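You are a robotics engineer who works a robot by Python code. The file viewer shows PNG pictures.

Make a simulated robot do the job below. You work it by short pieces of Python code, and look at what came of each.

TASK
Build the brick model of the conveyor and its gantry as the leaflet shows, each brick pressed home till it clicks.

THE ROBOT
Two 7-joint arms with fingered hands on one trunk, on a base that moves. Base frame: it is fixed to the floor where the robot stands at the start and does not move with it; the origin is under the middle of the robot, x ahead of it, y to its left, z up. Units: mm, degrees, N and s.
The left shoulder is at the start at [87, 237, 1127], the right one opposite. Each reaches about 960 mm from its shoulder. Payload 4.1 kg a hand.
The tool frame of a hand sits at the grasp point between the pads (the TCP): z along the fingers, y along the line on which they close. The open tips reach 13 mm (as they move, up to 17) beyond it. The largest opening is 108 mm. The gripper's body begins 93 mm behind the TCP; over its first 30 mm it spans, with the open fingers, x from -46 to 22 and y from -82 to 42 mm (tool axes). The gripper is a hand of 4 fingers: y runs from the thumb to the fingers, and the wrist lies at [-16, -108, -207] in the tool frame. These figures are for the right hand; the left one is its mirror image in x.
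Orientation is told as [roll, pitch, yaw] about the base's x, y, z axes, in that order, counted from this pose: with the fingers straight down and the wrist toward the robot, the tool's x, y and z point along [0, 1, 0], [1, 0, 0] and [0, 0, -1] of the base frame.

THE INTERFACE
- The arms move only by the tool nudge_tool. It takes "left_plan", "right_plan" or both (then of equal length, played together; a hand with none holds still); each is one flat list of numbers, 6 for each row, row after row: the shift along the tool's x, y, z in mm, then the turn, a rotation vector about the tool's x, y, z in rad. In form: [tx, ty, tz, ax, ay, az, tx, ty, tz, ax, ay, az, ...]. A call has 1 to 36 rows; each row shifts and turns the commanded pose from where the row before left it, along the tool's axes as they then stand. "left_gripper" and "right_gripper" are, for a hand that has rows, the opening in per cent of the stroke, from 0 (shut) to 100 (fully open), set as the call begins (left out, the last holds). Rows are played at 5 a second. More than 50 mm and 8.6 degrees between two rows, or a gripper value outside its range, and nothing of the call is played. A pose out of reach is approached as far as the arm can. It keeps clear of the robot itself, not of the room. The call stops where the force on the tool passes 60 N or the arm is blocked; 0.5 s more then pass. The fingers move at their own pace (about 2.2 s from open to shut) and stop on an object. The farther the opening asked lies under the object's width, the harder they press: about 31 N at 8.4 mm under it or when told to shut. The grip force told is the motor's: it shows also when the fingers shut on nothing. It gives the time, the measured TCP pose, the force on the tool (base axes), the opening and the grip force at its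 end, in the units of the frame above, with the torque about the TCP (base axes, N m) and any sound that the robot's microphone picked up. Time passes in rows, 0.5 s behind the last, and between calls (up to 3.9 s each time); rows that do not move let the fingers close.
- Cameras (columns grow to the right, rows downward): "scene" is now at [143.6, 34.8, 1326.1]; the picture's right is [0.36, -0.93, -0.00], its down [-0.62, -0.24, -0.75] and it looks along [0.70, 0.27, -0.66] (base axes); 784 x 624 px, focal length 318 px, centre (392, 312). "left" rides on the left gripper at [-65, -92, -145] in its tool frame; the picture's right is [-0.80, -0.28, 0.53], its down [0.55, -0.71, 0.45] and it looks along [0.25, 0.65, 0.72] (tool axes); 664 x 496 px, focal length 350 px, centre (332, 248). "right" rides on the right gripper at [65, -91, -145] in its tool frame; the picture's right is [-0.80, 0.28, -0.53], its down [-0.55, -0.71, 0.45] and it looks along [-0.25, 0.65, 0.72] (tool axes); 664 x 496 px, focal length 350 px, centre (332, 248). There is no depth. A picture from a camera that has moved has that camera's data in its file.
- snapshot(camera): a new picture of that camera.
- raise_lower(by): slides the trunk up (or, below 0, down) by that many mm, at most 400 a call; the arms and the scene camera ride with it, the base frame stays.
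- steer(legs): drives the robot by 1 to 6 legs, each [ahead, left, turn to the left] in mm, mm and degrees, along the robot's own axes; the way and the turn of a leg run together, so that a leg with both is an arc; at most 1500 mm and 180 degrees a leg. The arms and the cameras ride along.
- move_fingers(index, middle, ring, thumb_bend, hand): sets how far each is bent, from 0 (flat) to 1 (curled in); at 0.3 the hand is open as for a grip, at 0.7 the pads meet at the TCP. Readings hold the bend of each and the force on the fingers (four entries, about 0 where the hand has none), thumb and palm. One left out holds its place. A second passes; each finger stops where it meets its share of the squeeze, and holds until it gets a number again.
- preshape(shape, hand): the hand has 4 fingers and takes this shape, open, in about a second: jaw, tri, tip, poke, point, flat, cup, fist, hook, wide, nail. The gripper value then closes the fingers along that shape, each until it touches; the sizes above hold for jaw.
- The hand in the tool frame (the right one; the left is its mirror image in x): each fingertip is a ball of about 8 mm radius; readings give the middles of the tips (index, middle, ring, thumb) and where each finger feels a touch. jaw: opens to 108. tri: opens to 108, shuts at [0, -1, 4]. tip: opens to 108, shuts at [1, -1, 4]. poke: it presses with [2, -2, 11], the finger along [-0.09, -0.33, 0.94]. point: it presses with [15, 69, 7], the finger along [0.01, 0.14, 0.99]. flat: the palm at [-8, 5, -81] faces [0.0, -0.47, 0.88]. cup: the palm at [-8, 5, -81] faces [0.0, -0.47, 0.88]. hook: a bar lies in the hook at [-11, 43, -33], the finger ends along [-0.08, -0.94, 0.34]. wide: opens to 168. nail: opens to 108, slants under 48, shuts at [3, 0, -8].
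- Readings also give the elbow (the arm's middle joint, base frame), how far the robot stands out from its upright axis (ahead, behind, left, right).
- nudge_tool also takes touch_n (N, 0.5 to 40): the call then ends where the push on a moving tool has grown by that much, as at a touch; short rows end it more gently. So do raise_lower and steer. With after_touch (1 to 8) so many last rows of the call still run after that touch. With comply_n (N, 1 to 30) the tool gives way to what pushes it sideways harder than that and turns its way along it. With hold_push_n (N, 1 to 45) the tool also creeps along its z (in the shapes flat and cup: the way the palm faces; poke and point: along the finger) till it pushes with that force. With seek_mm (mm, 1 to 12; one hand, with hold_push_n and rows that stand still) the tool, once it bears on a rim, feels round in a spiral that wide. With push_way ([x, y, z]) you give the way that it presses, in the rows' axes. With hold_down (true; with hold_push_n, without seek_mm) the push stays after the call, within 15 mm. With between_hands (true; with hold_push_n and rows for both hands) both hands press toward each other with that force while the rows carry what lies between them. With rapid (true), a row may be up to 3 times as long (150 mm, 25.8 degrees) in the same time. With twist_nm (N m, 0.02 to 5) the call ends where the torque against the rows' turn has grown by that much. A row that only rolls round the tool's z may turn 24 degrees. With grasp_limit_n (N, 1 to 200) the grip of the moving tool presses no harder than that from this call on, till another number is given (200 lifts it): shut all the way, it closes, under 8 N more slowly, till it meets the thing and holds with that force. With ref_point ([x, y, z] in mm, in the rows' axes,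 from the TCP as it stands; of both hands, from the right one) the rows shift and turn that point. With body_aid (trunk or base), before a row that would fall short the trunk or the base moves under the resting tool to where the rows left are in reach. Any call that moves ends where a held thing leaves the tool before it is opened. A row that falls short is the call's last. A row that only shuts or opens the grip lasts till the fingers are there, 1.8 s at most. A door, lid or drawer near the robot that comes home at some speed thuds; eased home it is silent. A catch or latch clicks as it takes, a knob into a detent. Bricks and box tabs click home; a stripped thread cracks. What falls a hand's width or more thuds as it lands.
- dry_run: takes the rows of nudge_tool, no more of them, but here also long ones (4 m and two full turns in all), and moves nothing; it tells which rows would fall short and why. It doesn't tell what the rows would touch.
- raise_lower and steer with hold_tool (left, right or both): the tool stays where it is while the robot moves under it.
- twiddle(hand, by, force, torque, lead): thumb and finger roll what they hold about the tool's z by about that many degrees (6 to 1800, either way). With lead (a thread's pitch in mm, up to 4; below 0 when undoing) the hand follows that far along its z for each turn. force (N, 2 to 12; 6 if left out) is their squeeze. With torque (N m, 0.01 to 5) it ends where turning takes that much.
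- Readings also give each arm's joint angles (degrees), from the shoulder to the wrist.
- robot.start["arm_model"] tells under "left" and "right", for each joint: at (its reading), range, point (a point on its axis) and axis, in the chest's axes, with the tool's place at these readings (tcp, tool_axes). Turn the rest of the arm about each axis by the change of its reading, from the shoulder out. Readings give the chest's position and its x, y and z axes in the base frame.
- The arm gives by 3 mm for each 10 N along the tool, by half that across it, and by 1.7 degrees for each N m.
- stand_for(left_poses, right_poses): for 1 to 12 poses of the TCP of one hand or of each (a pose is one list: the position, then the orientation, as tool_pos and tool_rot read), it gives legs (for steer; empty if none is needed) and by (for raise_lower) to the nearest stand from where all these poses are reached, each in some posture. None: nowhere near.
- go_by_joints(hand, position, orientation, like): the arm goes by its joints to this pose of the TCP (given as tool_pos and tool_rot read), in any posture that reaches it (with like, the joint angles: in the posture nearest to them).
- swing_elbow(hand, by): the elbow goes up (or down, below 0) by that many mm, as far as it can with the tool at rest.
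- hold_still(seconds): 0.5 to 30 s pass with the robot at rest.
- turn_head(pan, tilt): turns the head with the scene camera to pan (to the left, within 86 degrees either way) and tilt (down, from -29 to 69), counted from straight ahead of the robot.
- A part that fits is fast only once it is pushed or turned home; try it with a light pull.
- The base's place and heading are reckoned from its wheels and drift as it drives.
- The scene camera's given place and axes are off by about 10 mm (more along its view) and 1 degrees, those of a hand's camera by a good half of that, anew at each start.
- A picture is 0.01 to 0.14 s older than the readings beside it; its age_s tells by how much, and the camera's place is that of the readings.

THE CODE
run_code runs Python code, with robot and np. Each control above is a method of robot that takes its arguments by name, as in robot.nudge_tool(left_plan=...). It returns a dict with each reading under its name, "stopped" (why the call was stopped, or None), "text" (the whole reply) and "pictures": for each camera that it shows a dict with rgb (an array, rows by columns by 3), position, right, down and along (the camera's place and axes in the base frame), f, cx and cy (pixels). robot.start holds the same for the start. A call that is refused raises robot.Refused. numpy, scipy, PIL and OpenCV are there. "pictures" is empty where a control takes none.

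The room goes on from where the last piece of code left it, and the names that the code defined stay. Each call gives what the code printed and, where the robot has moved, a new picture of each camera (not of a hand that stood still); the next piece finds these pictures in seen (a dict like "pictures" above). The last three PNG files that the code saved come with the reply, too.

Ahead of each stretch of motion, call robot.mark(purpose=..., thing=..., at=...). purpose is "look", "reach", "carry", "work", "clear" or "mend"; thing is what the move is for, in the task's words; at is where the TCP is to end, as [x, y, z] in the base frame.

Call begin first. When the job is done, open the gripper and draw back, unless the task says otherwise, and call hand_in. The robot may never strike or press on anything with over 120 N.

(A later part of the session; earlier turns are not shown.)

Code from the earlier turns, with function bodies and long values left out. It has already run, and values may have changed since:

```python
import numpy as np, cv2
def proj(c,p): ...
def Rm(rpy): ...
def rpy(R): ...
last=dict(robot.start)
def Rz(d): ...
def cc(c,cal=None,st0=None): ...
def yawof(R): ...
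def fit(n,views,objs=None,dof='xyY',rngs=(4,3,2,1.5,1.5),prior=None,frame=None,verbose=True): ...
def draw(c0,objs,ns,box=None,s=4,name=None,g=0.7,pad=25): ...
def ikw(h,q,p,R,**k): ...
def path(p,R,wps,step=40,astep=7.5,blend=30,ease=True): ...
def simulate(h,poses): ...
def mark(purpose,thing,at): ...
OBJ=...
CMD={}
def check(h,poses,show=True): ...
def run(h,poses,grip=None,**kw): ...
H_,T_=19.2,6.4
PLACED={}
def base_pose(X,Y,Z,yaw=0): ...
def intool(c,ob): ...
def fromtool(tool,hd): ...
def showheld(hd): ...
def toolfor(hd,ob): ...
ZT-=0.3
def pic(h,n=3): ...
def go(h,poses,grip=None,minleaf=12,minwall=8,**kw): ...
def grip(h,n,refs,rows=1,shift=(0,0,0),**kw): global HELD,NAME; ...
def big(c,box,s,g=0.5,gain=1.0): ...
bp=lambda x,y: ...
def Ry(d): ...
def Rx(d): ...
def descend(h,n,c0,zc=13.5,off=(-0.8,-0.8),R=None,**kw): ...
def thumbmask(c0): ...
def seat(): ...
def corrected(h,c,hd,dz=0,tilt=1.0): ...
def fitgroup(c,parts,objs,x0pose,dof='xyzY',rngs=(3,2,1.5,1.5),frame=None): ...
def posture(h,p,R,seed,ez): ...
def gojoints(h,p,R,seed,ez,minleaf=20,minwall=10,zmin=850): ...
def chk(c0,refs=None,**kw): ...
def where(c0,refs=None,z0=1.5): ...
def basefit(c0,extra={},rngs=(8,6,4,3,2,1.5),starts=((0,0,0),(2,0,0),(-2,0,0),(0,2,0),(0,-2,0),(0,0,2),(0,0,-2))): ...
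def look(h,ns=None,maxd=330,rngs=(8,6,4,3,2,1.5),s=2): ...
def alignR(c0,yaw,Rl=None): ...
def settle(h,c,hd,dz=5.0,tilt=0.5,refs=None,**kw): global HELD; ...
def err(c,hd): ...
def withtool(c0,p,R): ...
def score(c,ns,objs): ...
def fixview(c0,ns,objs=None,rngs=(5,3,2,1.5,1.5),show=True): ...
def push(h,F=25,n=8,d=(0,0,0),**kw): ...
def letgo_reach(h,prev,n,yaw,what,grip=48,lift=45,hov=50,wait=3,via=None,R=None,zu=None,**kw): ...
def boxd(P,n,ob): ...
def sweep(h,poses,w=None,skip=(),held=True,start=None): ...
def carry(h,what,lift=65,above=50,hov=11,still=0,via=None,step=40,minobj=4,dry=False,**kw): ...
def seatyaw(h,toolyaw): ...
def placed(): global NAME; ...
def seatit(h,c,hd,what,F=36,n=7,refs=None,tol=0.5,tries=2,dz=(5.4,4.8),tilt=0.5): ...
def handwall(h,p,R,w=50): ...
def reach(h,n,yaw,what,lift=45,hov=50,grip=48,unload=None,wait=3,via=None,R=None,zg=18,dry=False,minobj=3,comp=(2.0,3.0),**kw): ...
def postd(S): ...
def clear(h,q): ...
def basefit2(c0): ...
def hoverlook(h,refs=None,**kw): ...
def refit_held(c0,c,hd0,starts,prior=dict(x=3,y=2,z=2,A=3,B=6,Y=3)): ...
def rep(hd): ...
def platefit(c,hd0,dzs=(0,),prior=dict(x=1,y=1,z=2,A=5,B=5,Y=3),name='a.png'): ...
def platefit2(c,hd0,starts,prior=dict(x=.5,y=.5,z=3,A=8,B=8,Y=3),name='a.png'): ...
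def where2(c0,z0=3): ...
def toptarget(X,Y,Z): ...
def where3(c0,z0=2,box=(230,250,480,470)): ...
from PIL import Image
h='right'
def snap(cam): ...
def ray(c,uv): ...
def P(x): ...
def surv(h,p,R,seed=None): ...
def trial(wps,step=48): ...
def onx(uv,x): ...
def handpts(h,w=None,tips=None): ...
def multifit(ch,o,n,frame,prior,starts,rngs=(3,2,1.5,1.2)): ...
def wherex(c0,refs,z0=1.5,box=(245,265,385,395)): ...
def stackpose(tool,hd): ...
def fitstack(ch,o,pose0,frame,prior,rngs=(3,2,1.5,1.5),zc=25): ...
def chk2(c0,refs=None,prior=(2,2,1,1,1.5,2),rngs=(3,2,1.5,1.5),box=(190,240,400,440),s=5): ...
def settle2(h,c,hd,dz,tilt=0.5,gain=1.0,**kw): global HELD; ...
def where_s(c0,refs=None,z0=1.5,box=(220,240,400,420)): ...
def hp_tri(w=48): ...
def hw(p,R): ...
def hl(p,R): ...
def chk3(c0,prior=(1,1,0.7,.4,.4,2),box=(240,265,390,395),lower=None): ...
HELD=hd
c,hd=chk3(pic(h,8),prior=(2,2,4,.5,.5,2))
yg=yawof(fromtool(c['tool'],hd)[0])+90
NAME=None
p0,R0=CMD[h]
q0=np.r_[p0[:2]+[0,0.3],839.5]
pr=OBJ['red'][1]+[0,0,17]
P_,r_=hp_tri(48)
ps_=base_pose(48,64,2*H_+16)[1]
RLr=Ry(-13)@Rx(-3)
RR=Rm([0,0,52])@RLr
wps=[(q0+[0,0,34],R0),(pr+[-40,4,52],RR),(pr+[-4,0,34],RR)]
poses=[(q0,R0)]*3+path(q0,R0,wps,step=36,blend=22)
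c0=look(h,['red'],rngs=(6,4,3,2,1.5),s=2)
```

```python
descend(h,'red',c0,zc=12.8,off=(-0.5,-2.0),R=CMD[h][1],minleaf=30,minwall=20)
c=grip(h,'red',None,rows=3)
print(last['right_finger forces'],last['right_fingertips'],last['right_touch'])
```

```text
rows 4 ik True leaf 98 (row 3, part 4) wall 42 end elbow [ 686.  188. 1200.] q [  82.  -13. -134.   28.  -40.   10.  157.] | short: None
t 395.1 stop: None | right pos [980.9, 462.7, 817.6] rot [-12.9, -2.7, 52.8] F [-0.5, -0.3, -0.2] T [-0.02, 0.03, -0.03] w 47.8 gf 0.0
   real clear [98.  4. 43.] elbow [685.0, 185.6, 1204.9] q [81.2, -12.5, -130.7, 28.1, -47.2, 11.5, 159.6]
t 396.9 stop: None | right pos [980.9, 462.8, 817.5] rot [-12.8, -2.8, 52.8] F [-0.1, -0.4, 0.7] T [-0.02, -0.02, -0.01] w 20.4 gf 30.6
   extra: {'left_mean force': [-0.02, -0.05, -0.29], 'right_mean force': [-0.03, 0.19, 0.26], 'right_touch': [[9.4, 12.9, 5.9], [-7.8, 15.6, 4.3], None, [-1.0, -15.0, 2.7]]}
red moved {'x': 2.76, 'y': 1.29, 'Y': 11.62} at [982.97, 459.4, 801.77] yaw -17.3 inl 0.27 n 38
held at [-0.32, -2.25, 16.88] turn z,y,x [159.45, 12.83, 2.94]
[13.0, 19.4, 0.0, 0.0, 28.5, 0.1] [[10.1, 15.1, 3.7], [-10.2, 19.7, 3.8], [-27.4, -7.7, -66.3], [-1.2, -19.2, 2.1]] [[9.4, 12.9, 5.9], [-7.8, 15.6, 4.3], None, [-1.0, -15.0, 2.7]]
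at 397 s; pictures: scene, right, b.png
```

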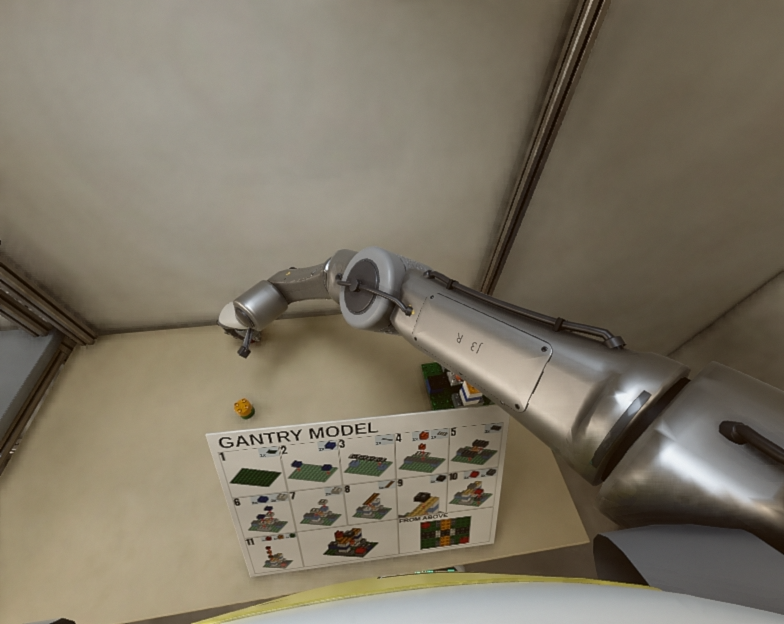

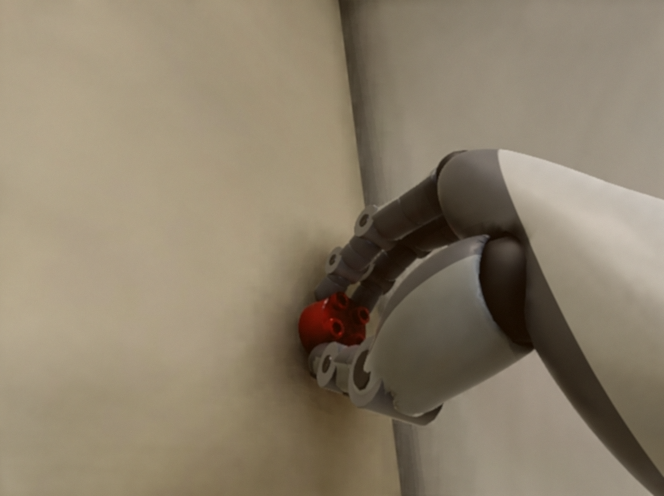

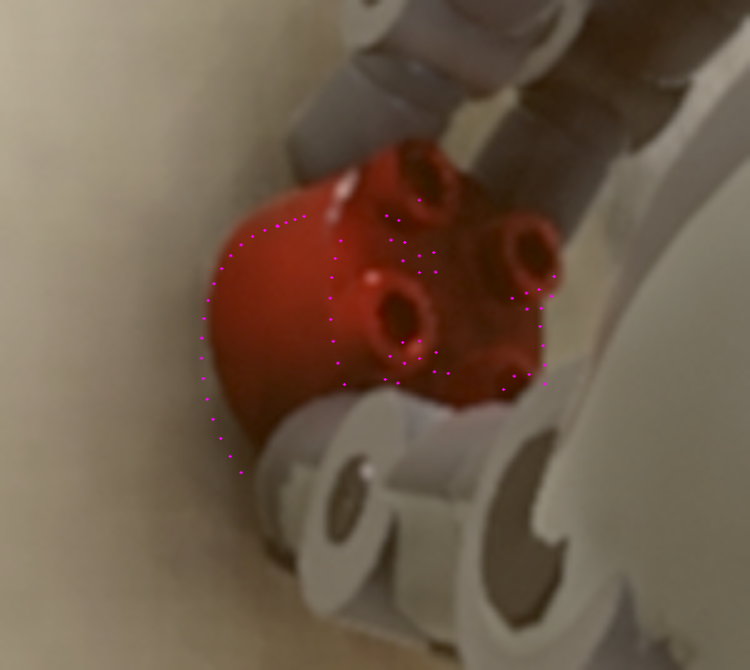

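```python
c0=pic(h,8);ch=dict(c0);ch['mask']=thumbmask(c0);STACK=[('red',0,0)]
R_,t_=fromtool(c0['tool'],HELD);best=[]
for yw in(-45,-37,-29,-20):
  for dy in(2,4.5):
    o=dict(OBJ);o['red']=(Rz(yw),t_+c0['tool'][1]@np.array([1,dy,0]));o['red'][1][2]=ZT
    q=fit('red',[ch],objs=o,rngs=(5,4,3,2,1.5),verbose=False);best.append((q,o['red']));print('%.2f'%q,o['red'][1].round(1),'%.1f'%yawof(o['red'][0]))
o['red']=max(best,key=lambda x:x[0])[1]
g=fitstack(ch,o,o['red'],c0['tool'][1],(2,2,1,1,1,3),rngs=(2,1.5,1.2),zc=14);HELD=intool(c0,g);showheld(HELD);print(np.degrees(g[0][:2,2]),g[1],yawof(g[0]))
draw(ch,o,['red'],box=(280,275,390,375),s=10,name='a.png',g=0.6)
```

```text
0.44 [984.  462.4 801.8] -36.3
0.43 [984.1 462.4 801.8] -36.3
0.44 [984.  462.4 801.8] -36.3
0.40 [984.  462.4 801.8] -35.6
0.55 [984.3 462.7 801.8] -28.9
0.54 [984.3 462.7 801.8] -29.3
0.54 [984.3 462.7 801.8] -29.0
0.53 [984.3 462.7 801.8] -29.0
stack moved [-0.04, 0.27, 0.32, 0.13, -1.23, 0.68] inl 0.63 103
held at [0.3, 1.4, 17.22] turn z,y,x [171.86, 11.63, 2.9]
[-1.   0.7] [984.8 462.6 801.5] -29.68977076195766
at 397 s; pictures: a.png
```

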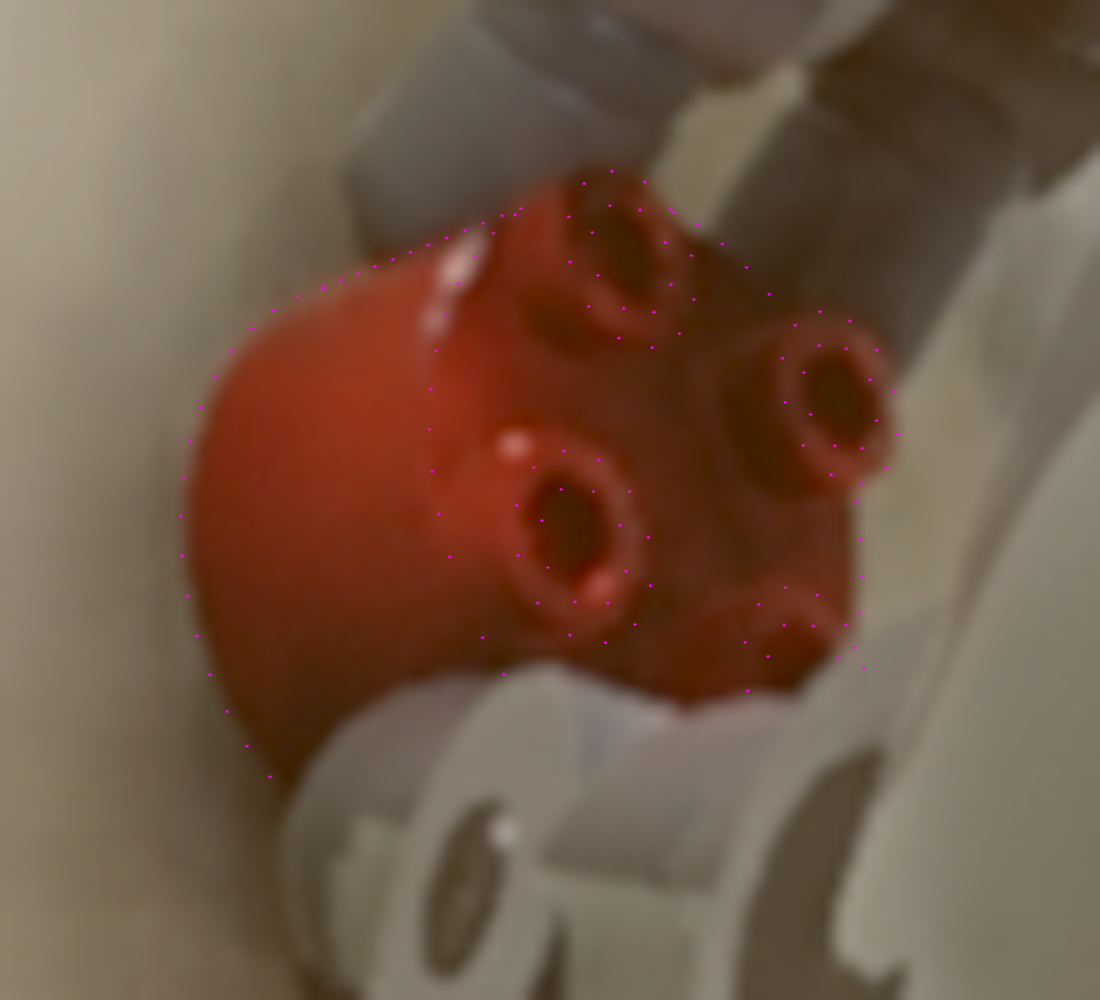

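```python
REF='yellow';TGT=(0,0,H_,seatyaw(h,103));print(TGT)
pp,Rp=toolfor(HELD,seat());p0,R0=CMD[h];print(pp,rpy(Rp))
wps=[(p0+[-5,0,36],R0),(pp+[25,-3,46],Rp),(pp+[0,0,32],Rp)]
poses=path(p0,R0,wps,step=36,blend=22);sweep(h,poses)
mark('carry','red round brick',pp)
go(h,poses,minleaf=40,minwall=20)
c0=pic(h,8);print('tool',c0['tool'][0],'meas',c0['meas'][0],'cmd',c0['cmd'][0],last['right_finger forces'])
o=dict(OBJ);o[NAME]=fromtool(c0['tool'],HELD);ch=dict(c0);ch['mask']=thumbmask(c0)
g=fitstack(ch,o,o[NAME],c0['tool'][1],(2,2,1,1,1,4),rngs=(4,3,2,1.5,1.2),zc=14);showheld(HELD);HELD=intool(c0,g);showheld(HELD)
LOW=[('yellow',0,0),('green',-H_,0)]
x=fitgroup(ch,LOW,o,OBJ['yellow'],dof='xyY',rngs=(6,4,3,2,1.5,1.2),frame=np.eye(3));print(x)
for n,_,_ in LOW:OBJ[n]=o[n]
print(err(c0,HELD),yawof(OBJ['yellow'][0]))
draw(ch,o,['green','yellow','red'],box=(225,275,385,410),s=7,name='a.png',g=0.6)
```

```text
(0, 0, 19.2, 0)
[778.3 480.2 857. ] [-11.6  -2.8 103.3]
   sweep: 142 yellow | 145 yellow | 129 yellow | 108 yellow | 85 yellow | 63 yellow | 46 yellow | 39 yellow | 36 yellow | 28 yellow
rows 10 ik True leaf 76 (row 9, part 19) wall 44 end elbow [ 718.   69. 1239.] q [  81.    7. -105.   73.  -61.   20.  120.] | short: None
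t 400.2 stop: None | right pos [779.2, 480.1, 887.8] rot [-11.6, -2.9, 103.3] F [-0.6, -0.2, 0.1] T [0.01, 0.0, 0.02] w 20.3 gf 30.6
   extra: {'right_touch': [[8.0, 14.1, 3.9], [-8.2, 16.2, 4.3], None, [-1.3, -14.3, 3.2]]}
   real clear [ 74.  19. 151.] elbow [713.0, 58.8, 1228.7] q [79.0, 8.0, -100.8, 73.3, -68.1, 23.4, 123.7]
tool [778.7 479.4 886.5] meas [779.2 480.1 887.8] cmd [778.3 480.2 889. ] [15.2, 18.8, 0.0, 0.0, 28.1, 0.0]
stack moved [-0.28, 0.17, 0.78, 1.16, -2.46, 3.25] inl 0.72 103
held at [0.3, 1.4, 17.22] turn z,y,x [171.86, 11.63, 2.9]
held at [-0.53, 1.44, 18.09] turn z,y,x [175.31, 9.36, 3.43]
(array([ 1. , -2.8, -5.3]), np.float64(5.99294831989476), 194)
(array([ 1. ,  2.2, 28.8]), np.float64(1.7998522334246987)) 15.621870667926938
at 400 s; pictures: scene, right, a.png
```

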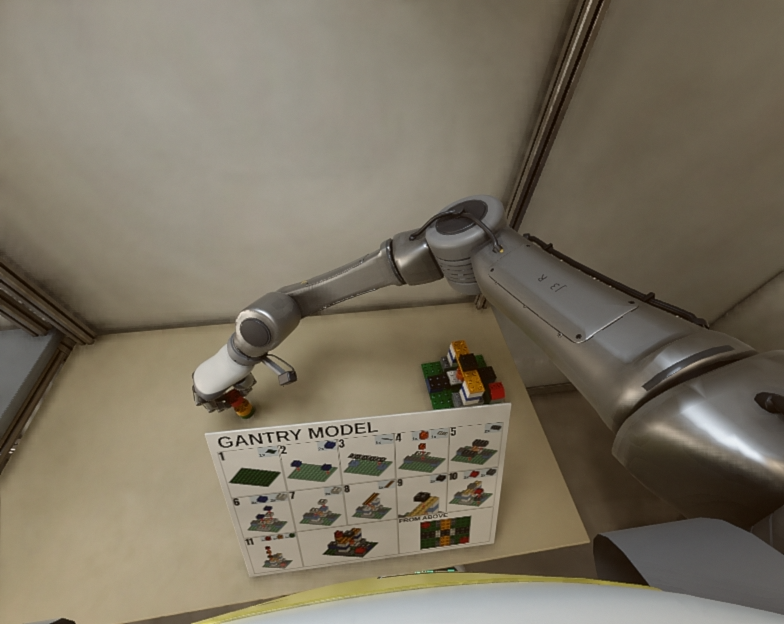

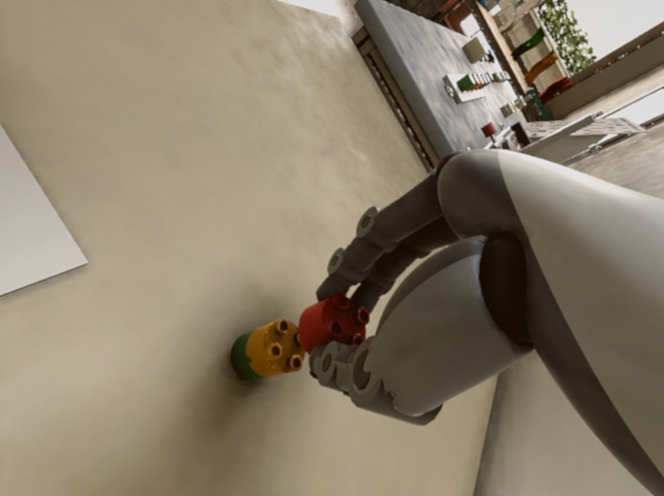

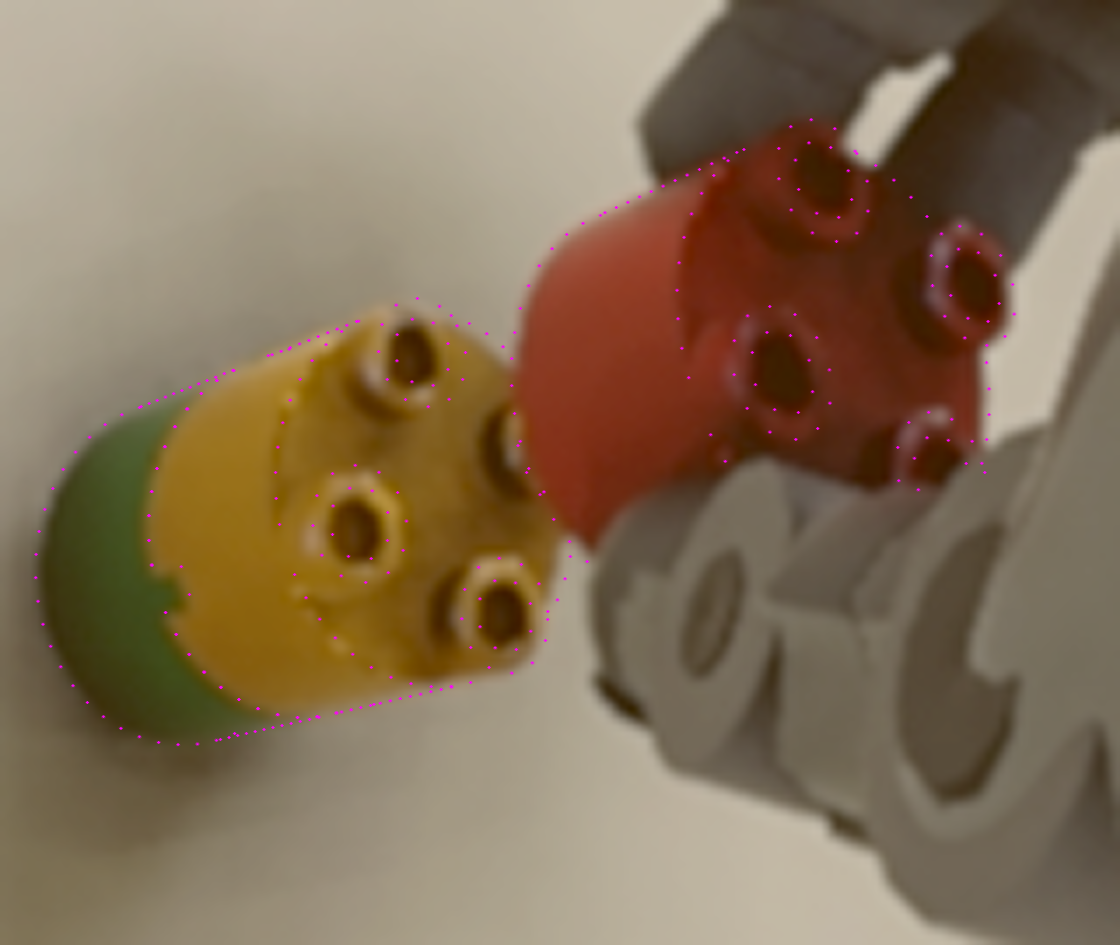

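```python
from scipy import ndimage
def holes(c0,ob,h_=H_,hs=4.4):
    C=cc(c0);R,t=ob;im=c0['rgb'].astype(float);L=im.sum(2);out=[]
    for sx,sy in[(8,8),(-8,8),(-8,-8),(8,-8)]:
        uv=proj(C,t+R@np.array([sx,sy,h_+hs]));out.append(uv)
    return np.array(out)
def planepts(c0,uvs,ob,z):
    C=cc(c0);R,t=ob;o_=[]
    for uv in uvs:
        o,d=ray(C,uv);o=R.T@(o-t);d=R.T@d;o_.append((o+d*(z-o[2])/d[2])[:2])
    return np.array(o_)
def rigid(P):
    Q=np.sign(P)*8;Pc=P-P.mean(0);Qc=Q-Q.mean(0);a=np.arctan2((Qc[:,0]*Pc[:,1]-Qc[:,1]*Pc[:,0]).sum(),(Qc*Pc).sum());R2=np.array([[np.cos(a),-np.sin(a)],[np.sin(a),np.cos(a)]])
    return np.degrees(a).round(2),(P.mean(0)-R2@Q.mean(0)).round(2),np.sqrt((Pc**2).sum()/(Qc**2).sum()).round(3)
P=planepts(c0,np.array([[412,352],[357,531],[505,612]])/7+[225,275],OBJ['yellow'],H_+4.4);print(P.round(2).tolist(),rigid(P))
P=planepts(c0,np.array([[822,183],[972,288],[785,372]])/7+[225,275],g,H_+4.4);print(P.round(2).tolist(),rigid(P))
for yw in(15,18,21,24):
    o2=dict(o);p_=(Rz(yw),OBJ['yellow'][1]);x=fitgroup(ch,LOW,o2,p_,dof='xyzY',rngs=(2,1.5,1.2),frame=np.eye(3));print(yw,x[0].round(2).tolist(),'yaw %.1f'%(yw+x[0][3]),'%.4f'%(x[1]/x[2]))
Image.fromarray(big(c0,(235,285,375,390),9,0.6,1.1)).save('a.png')
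```

```text
[[-8.99, 7.44], [-8.06, -8.71], [7.86, -7.79]] (np.float64(3.1), array([-0.5, -0.2]), np.float64(1.004))
[[-8.11, 7.67], [7.92, 7.7], [-7.81, -7.88]] (np.float64(0.17), array([ 0. , -0.2]), np.float64(0.983))
15 [1.24, 1.86, -3.69, 3.0] yaw 18.0 0.0202
18 [1.23, 1.84, -3.66, 0.03] yaw 18.0 0.0209
21 [1.24, 1.89, -3.73, -2.82] yaw 18.2 0.0197
24 [1.25, 1.91, -3.76, -5.83] yaw 18.2 0.0204
at 400 s; pictures: a.png
```

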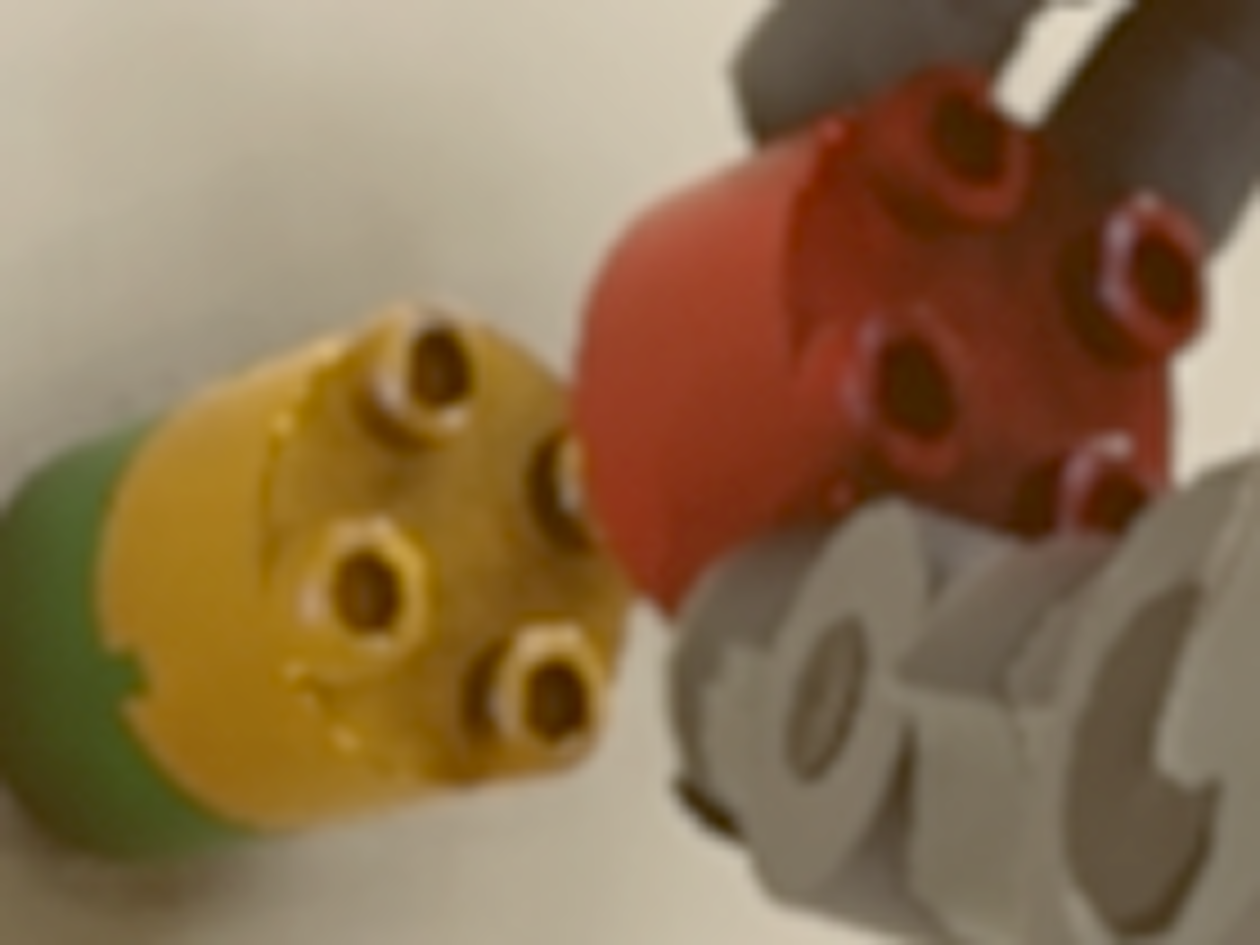

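```python
ty=OBJ['yellow'][1]+[0.5,0.75,0];OBJ['yellow']=(Rz(18.5),ty);OBJ['green']=(Rz(18.5),ty-[0,0,H_])
print(err(c0,HELD),np.degrees(g[0][:2,2]))
p,R=corrected(h,c0,HELD,5.2,tilt=0.6)
mark('work','red round brick',p)
go(h,path(*CMD[h],[(p,R)],step=12),minleaf=30)
c0=pic(h,8);print('tool',c0['tool'][0],'meas',c0['meas'][0],'cmd',c0['cmd'][0],last['right_finger forces'],last['right_fingertips'])
c,hd=chk3(c0,lower=LOW,box=(235,270,385,400))
```

```text
(array([ 0.4,  1.6, 28.8]), np.float64(-1.0779197242628387)) [-2.2 -0.1]
rows 3 ik True leaf 80 (row 0, part 19) wall 147 end elbow [ 705.   63. 1196.] q [ 74.   7. -99.  69. -66.  26. 117.] | short: None
t 401.3 stop: None | right pos [779.5, 478.9, 865.6] rot [-10.2, -3.1, 104.3] F [0.7, 0.3, -0.3] T [-0.02, 0.01, 0.0] w 20.9 gf 31.1
   extra: {'right_touch': [[7.3, 13.8, 5.2], [-11.2, 14.6, 3.0], None, [-1.0, -15.0, 3.3]]}
   real clear [ 81.  19. 149.] elbow [704.0, 63.2, 1198.5] q [74.9, 6.8, -99.6, 69.6, -66.3, 26.0, 117.8]
tool [778.8 478.8 865.8] meas [779.5 478.9 865.6] cmd [778.8 478.5 865.5] [11.6, 15.1, 0.0, 0.0, 27.6, 0.1] [[9.4, 14.4, 3.7], [-13.4, 19.0, 3.2], [-27.2, -4.6, -71.2], [-1.2, -19.2, 2.1]]
stack moved [-1.21, 0.09, 0.03, 0.03, -1.55, 3.27] inl 0.74 103
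held at [-2.07, 1.63, 18.17] turn z,y,x [178.69, 7.99, 2.95]
lower, z free [1.73, 1.59, -1.56]
lower [1.19, 0.69]
piece - seat: [0.05, 0.87, 8.19] turn [0.03, -2.19, -3.46]
at 401 s; pictures: scene, right, a.png
```

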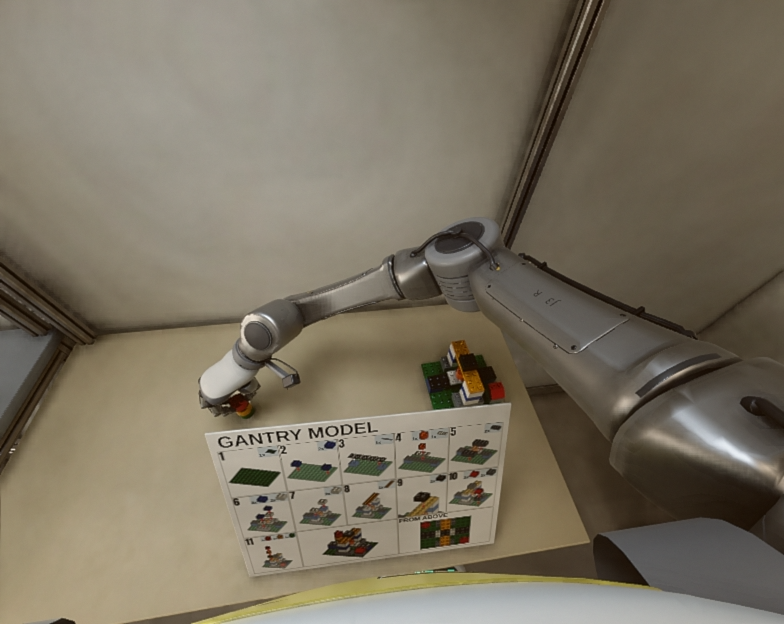

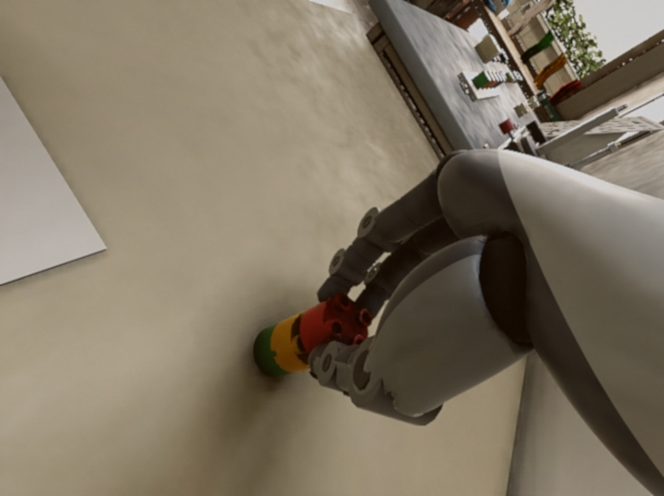

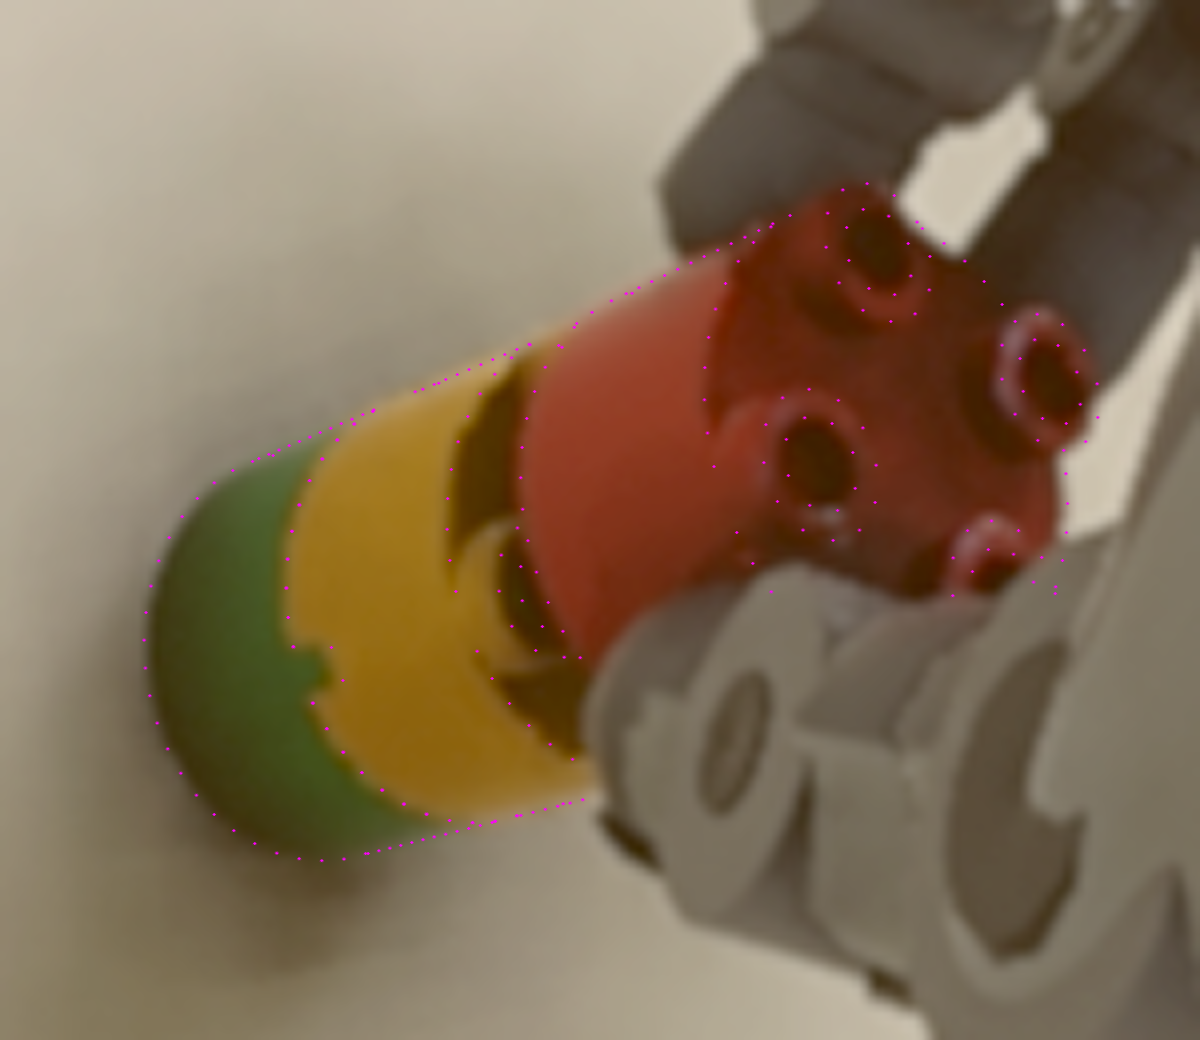

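```python
HELD=hd;p,R=corrected(h,c,hd,4.9,tilt=0.8)
r=run(h,[(p,R)])
c,hd=chk3(pic(h,8),lower=LOW,box=(235,270,385,400));print(r['right_finger forces'],r['right_fingertips'])
```

```text
t 402.0 stop: None | right pos [779.7, 478.7, 863.2] rot [-8.8, -2.9, 107.9] F [0.0, 0.1, -0.4] T [0.02, -0.01, -0.03] w 20.3 gf 31.4
   extra: {'right_touch': [[8.1, 12.9, 4.1], [-7.8, 16.1, 3.0], None, [-1.2, -15.4, 3.1]]}
stack moved [1.46, -0.42, 0.04, -0.01, 0.29, -4.83] inl 0.80 108
held at [-0.61, 1.05, 18.2] turn z,y,x [173.8, 8.0, 3.62]
lower, z free [-0.46, -0.64, -0.63]
lower [-0.65, -1.01]
piece - seat: [-0.72, -0.1, 4.97] turn [-0.67, -0.68, 4.91]
[15.4, 20.1, 0.1, 0.0, 27.6, 0.0] [[10.1, 14.0, 2.6], [-8.7, 19.2, 3.8], [-27.2, -4.6, -71.2], [-1.2, -19.2, 2.1]]
at 402 s; pictures: scene, right, a.png
```

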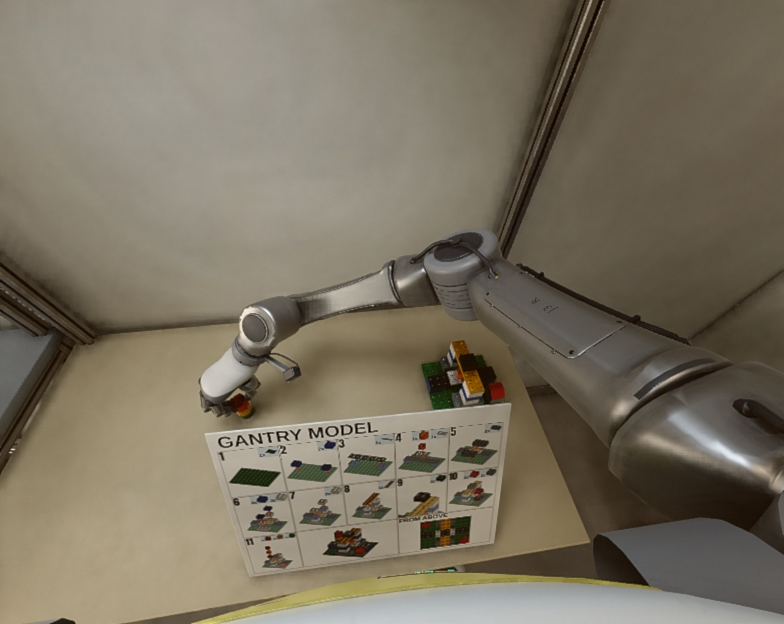

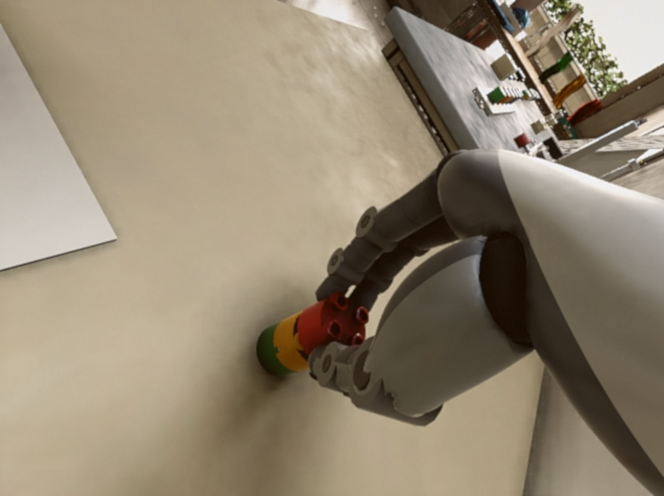

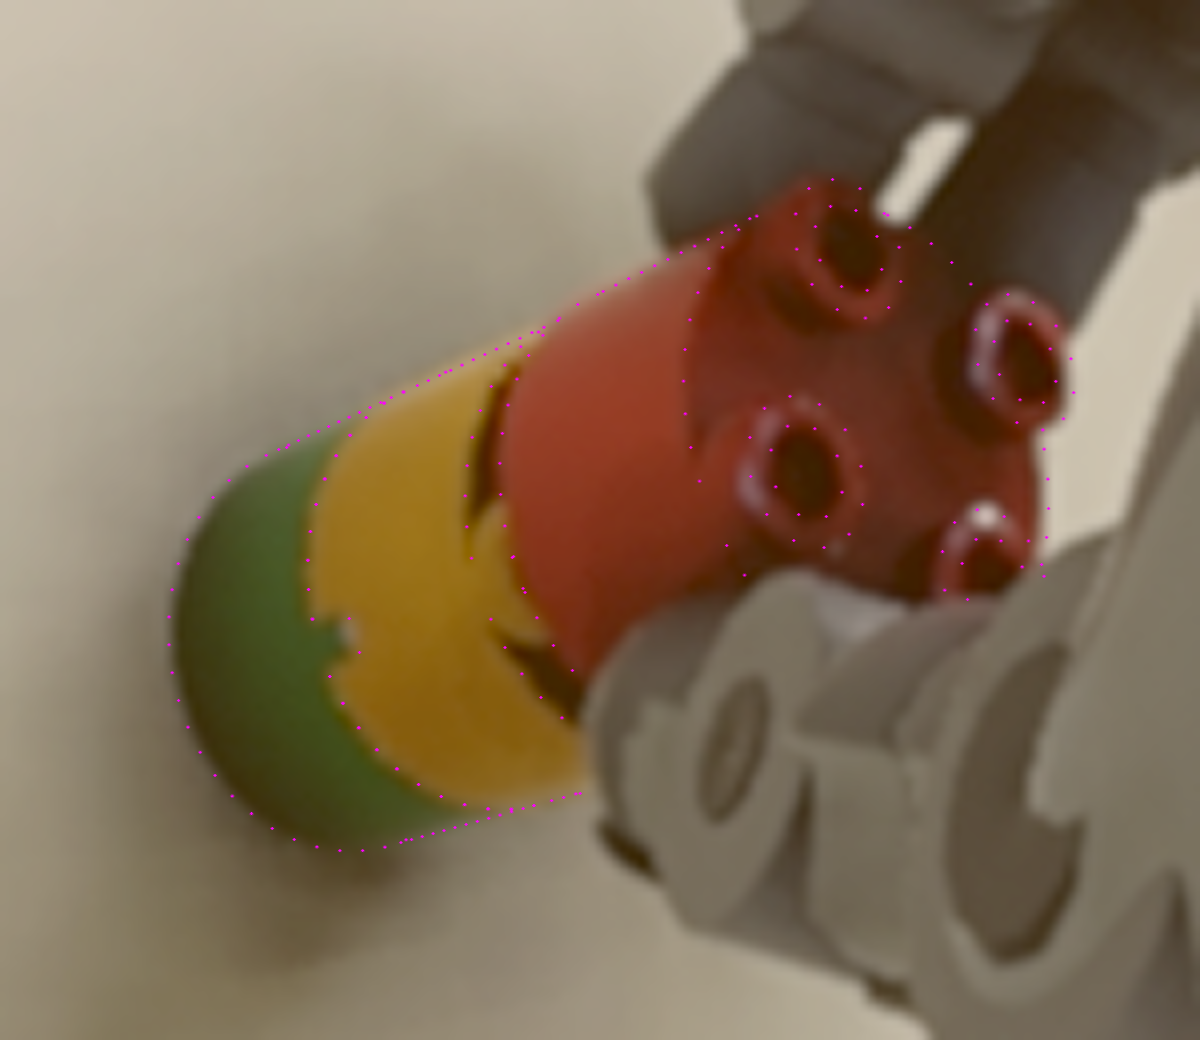

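```python
hm=(Rz(1.3)@hd[0],hd[1]+[-0.35,0.15,0]);showheld(hm);HELD=hm
p,R=corrected(h,c,hm,0.6,tilt=0.5);p0,R0=CMD[h]
r=run(h,[(np.r_[p[:2],p0[2]-0.3],R),(np.r_[p[:2],p0[2]-2],R),(p,R)])
c,hd=chk3(pic(h,8),lower=LOW,box=(235,270,385,400));print(r['right_finger forces'],r['right_fingertips'])
```

```text
held at [-0.96, 1.2, 18.2] turn z,y,x [175.11, 8.08, 3.43]
t 403.1 stop: None | right pos [779.7, 477.7, 859.6] rot [-8.1, -3.3, 103.8] F [-1.4, -1.9, 5.2] T [0.03, -0.02, -0.02] w 20.4 gf 31.3
   extra: {'right_touch': [[9.0, 13.1, 3.5], [-6.3, 15.6, 3.3], None, [-0.9, -15.3, 3.2]]}
stack moved [0.41, -0.19, -0.05, -0.02, -0.09, -1.25] inl 0.69 102
held at [-0.58, 0.98, 18.15] turn z,y,x [173.86, 7.91, 3.59]
lower, z free [1.83, 1.69, -1.99]
lower [1.21, 0.53]
piece - seat: [-1.34, -0.92, 2.19] turn [-0.34, -0.19, 1.09]
[15.7, 21.8, 0.1, 0.0, 29.8, 0.0] [[10.1, 14.0, 2.6], [-8.2, 18.8, 3.4], [-27.2, -4.6, -71.2], [-0.8, -20.4, 2.9]]
at 403 s; pictures: scene, right, a.png
```

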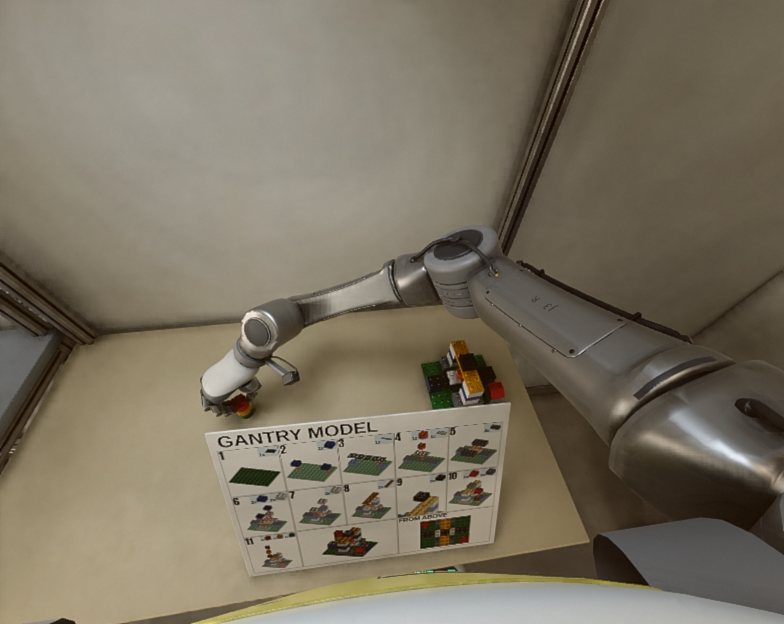

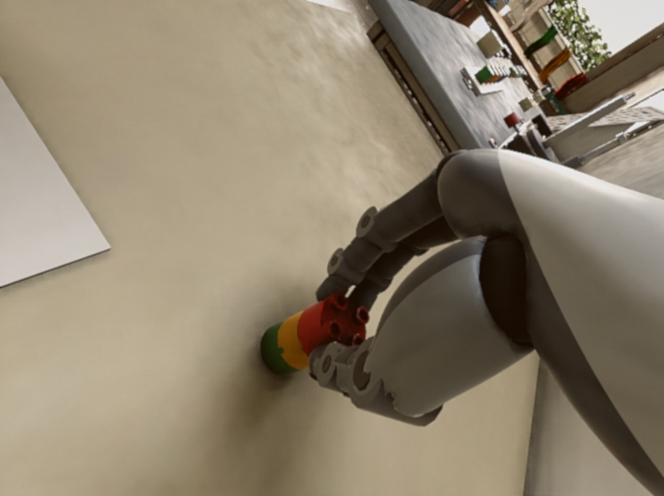

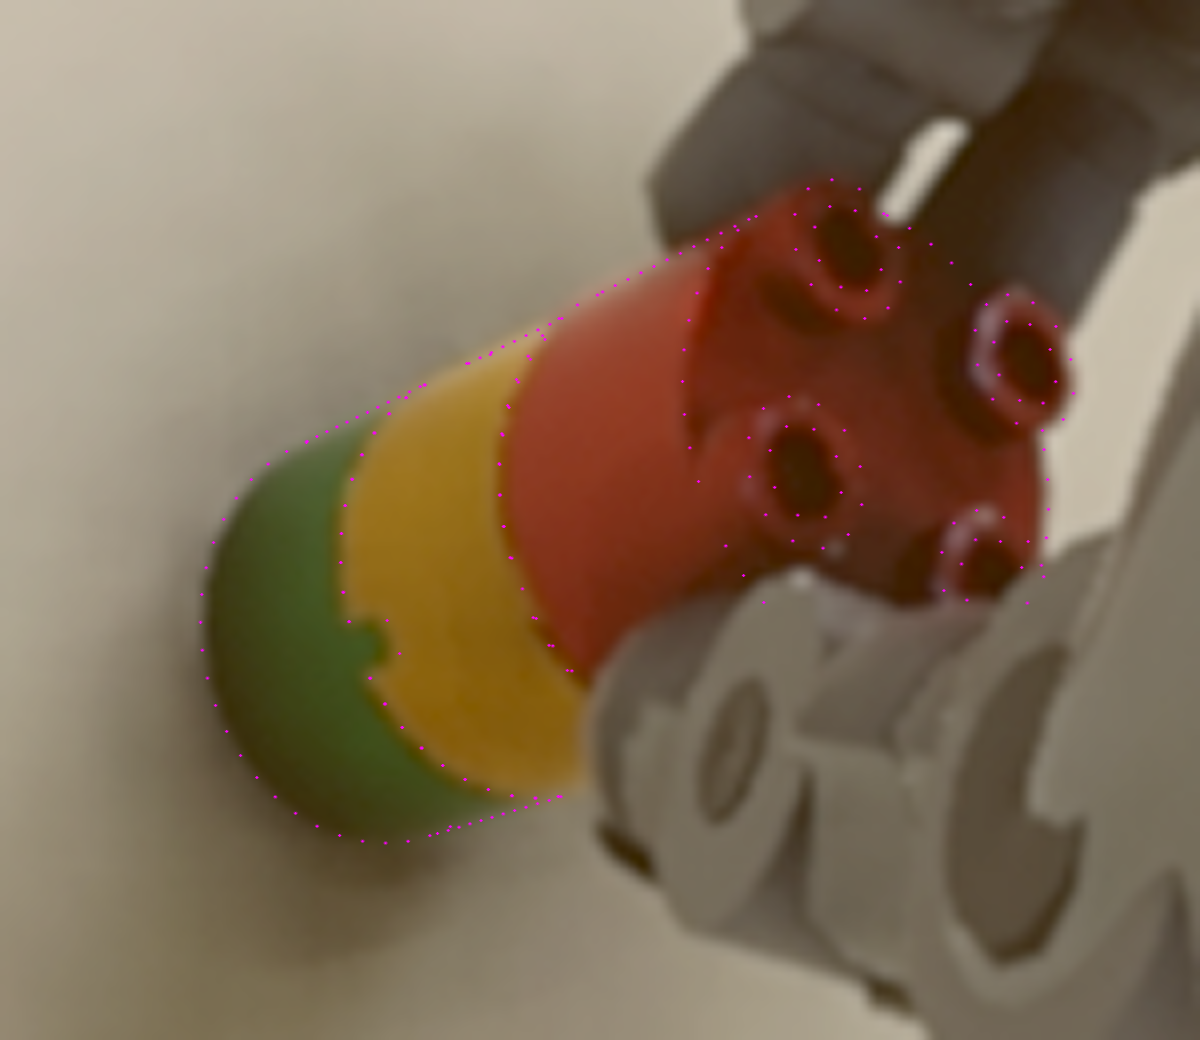

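```python
HELD=hd;p0,R0=CMD[h];d=OBJ[REF][0]@np.array([1.6,1.2,0])
r=run(h,[(p0+d+[0,0,2.5],R0),(p0+d,R0)])
c,hd=chk3(pic(h,8),lower=LOW,box=(235,270,385,400));print(r['right_finger forces'],r['right_fingertips'])
```

```text
t 404.0 stop: None | right pos [781.1, 479.0, 859.7] rot [-8.1, -3.4, 103.8] F [0.1, 0.0, 4.8] T [0.02, -0.03, 0.0] w 19.6 gf 31.0
   extra: {'right_touch': [[8.7, 11.6, 5.0], [-7.0, 15.2, 3.2], None, [-0.6, -14.5, 3.5]]}
stack moved [0.08, -0.04, -0.01, -0.0, -0.61, -0.64] inl 0.70 109
held at [-0.67, 0.92, 18.16] turn z,y,x [173.26, 7.26, 3.66]
lower, z free [-0.52, 0.74, -0.18]
lower [-0.59, 0.64]
piece - seat: [-0.77, -0.64, 1.93] turn [-0.44, -0.69, 1.71]
[14.9, 21.0, 0.0, 0.0, 29.4, 0.1] [[11.0, 14.1, 3.7], [-8.5, 19.6, 3.5], [-27.2, -4.6, -71.2], [-0.8, -20.4, 2.9]]
at 404 s; pictures: scene, a.png
```

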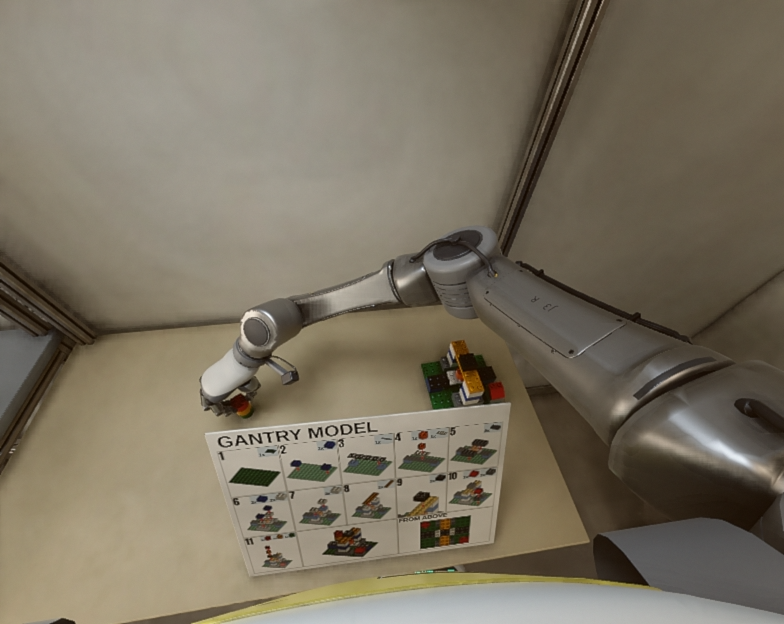

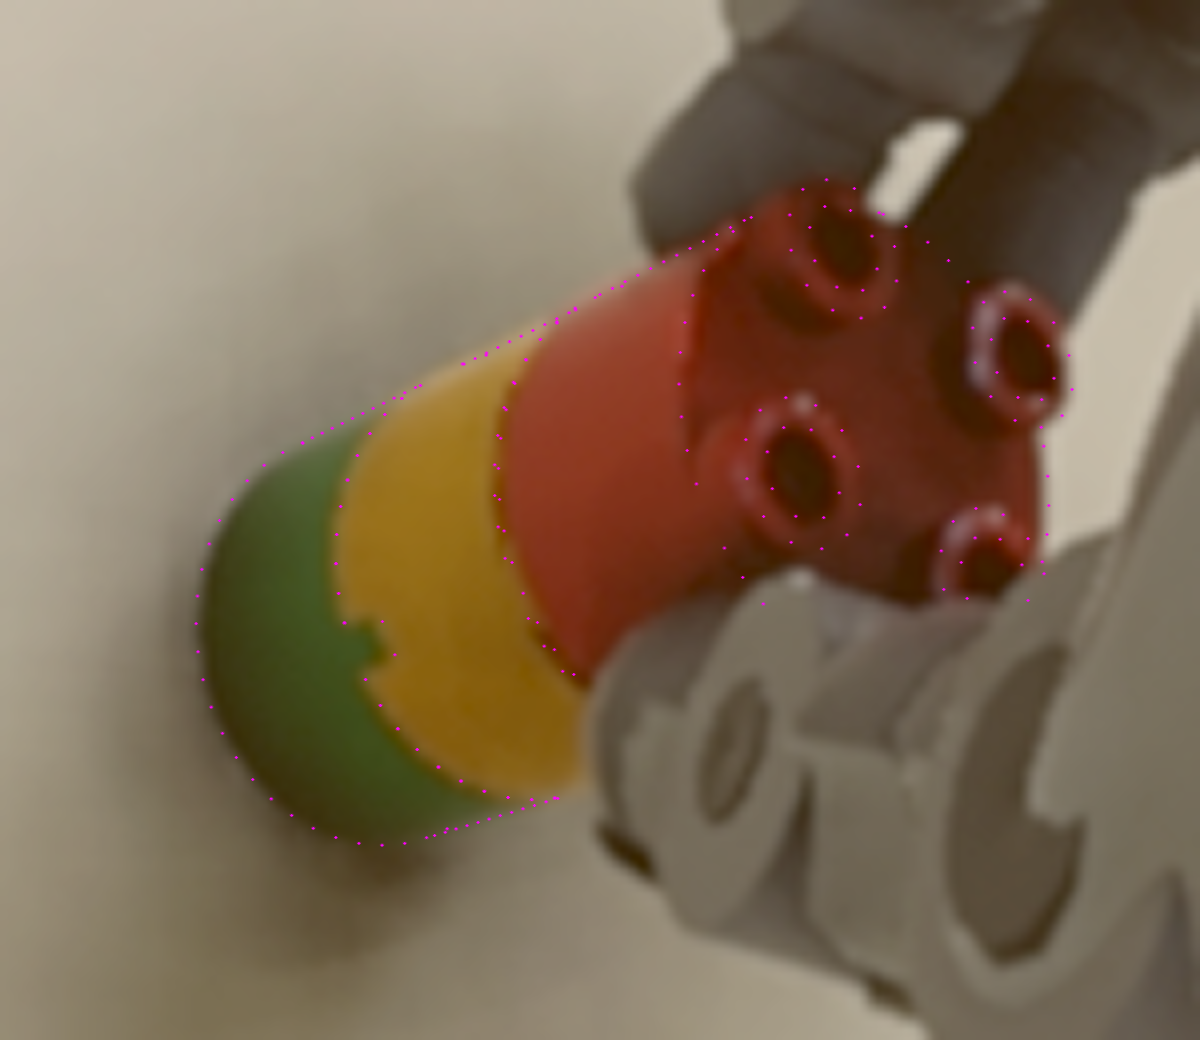

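```python
HELD=hd;p0,R0=CMD[h];last.pop('heard',None)
r=run(h,[(p0+[0,0,-z],R0) for z in(5,11,17,17)])
print(r['right_finger forces'],r['right_fingertips'])
c,hd=chk3(pic(h,8),prior=(2,2,4,.5,.5,2),lower=LOW,box=(235,270,385,400))
```

```text
t 405.3 stop: None | right pos [780.6, 480.8, 852.7] rot [-8.2, -3.6, 104.0] F [-3.7, -4.7, 26.1] T [0.15, 0.03, 0.05] w 20.5 gf 30.6
   extra: {'right_touch': [[9.1, 11.2, 3.1], [-8.7, 14.1, 3.3], None, [-0.7, -16.2, 1.4]]}
[16.4, 18.3, 0.1, 0.1, 31.2, 0.0] [[9.3, 12.6, 2.9], [-10.5, 17.9, 3.1], [-27.2, -4.6, -71.2], [-1.0, -21.2, 2.9]]
stack moved [-1.89, 0.1, 0.54, 0.03, -0.0, -0.93] inl 0.35 64
held at [-2.57, 0.98, 18.7] turn z,y,x [172.32, 7.2, 3.81]
lower, z free [2.03, 1.18, 0.83]
lower [2.3, 1.7]
piece - seat: [-1.38, -0.79, -5.3] turn [-0.16, -0.93, 2.52]
at 405 s; pictures: scene, right, a.png
```

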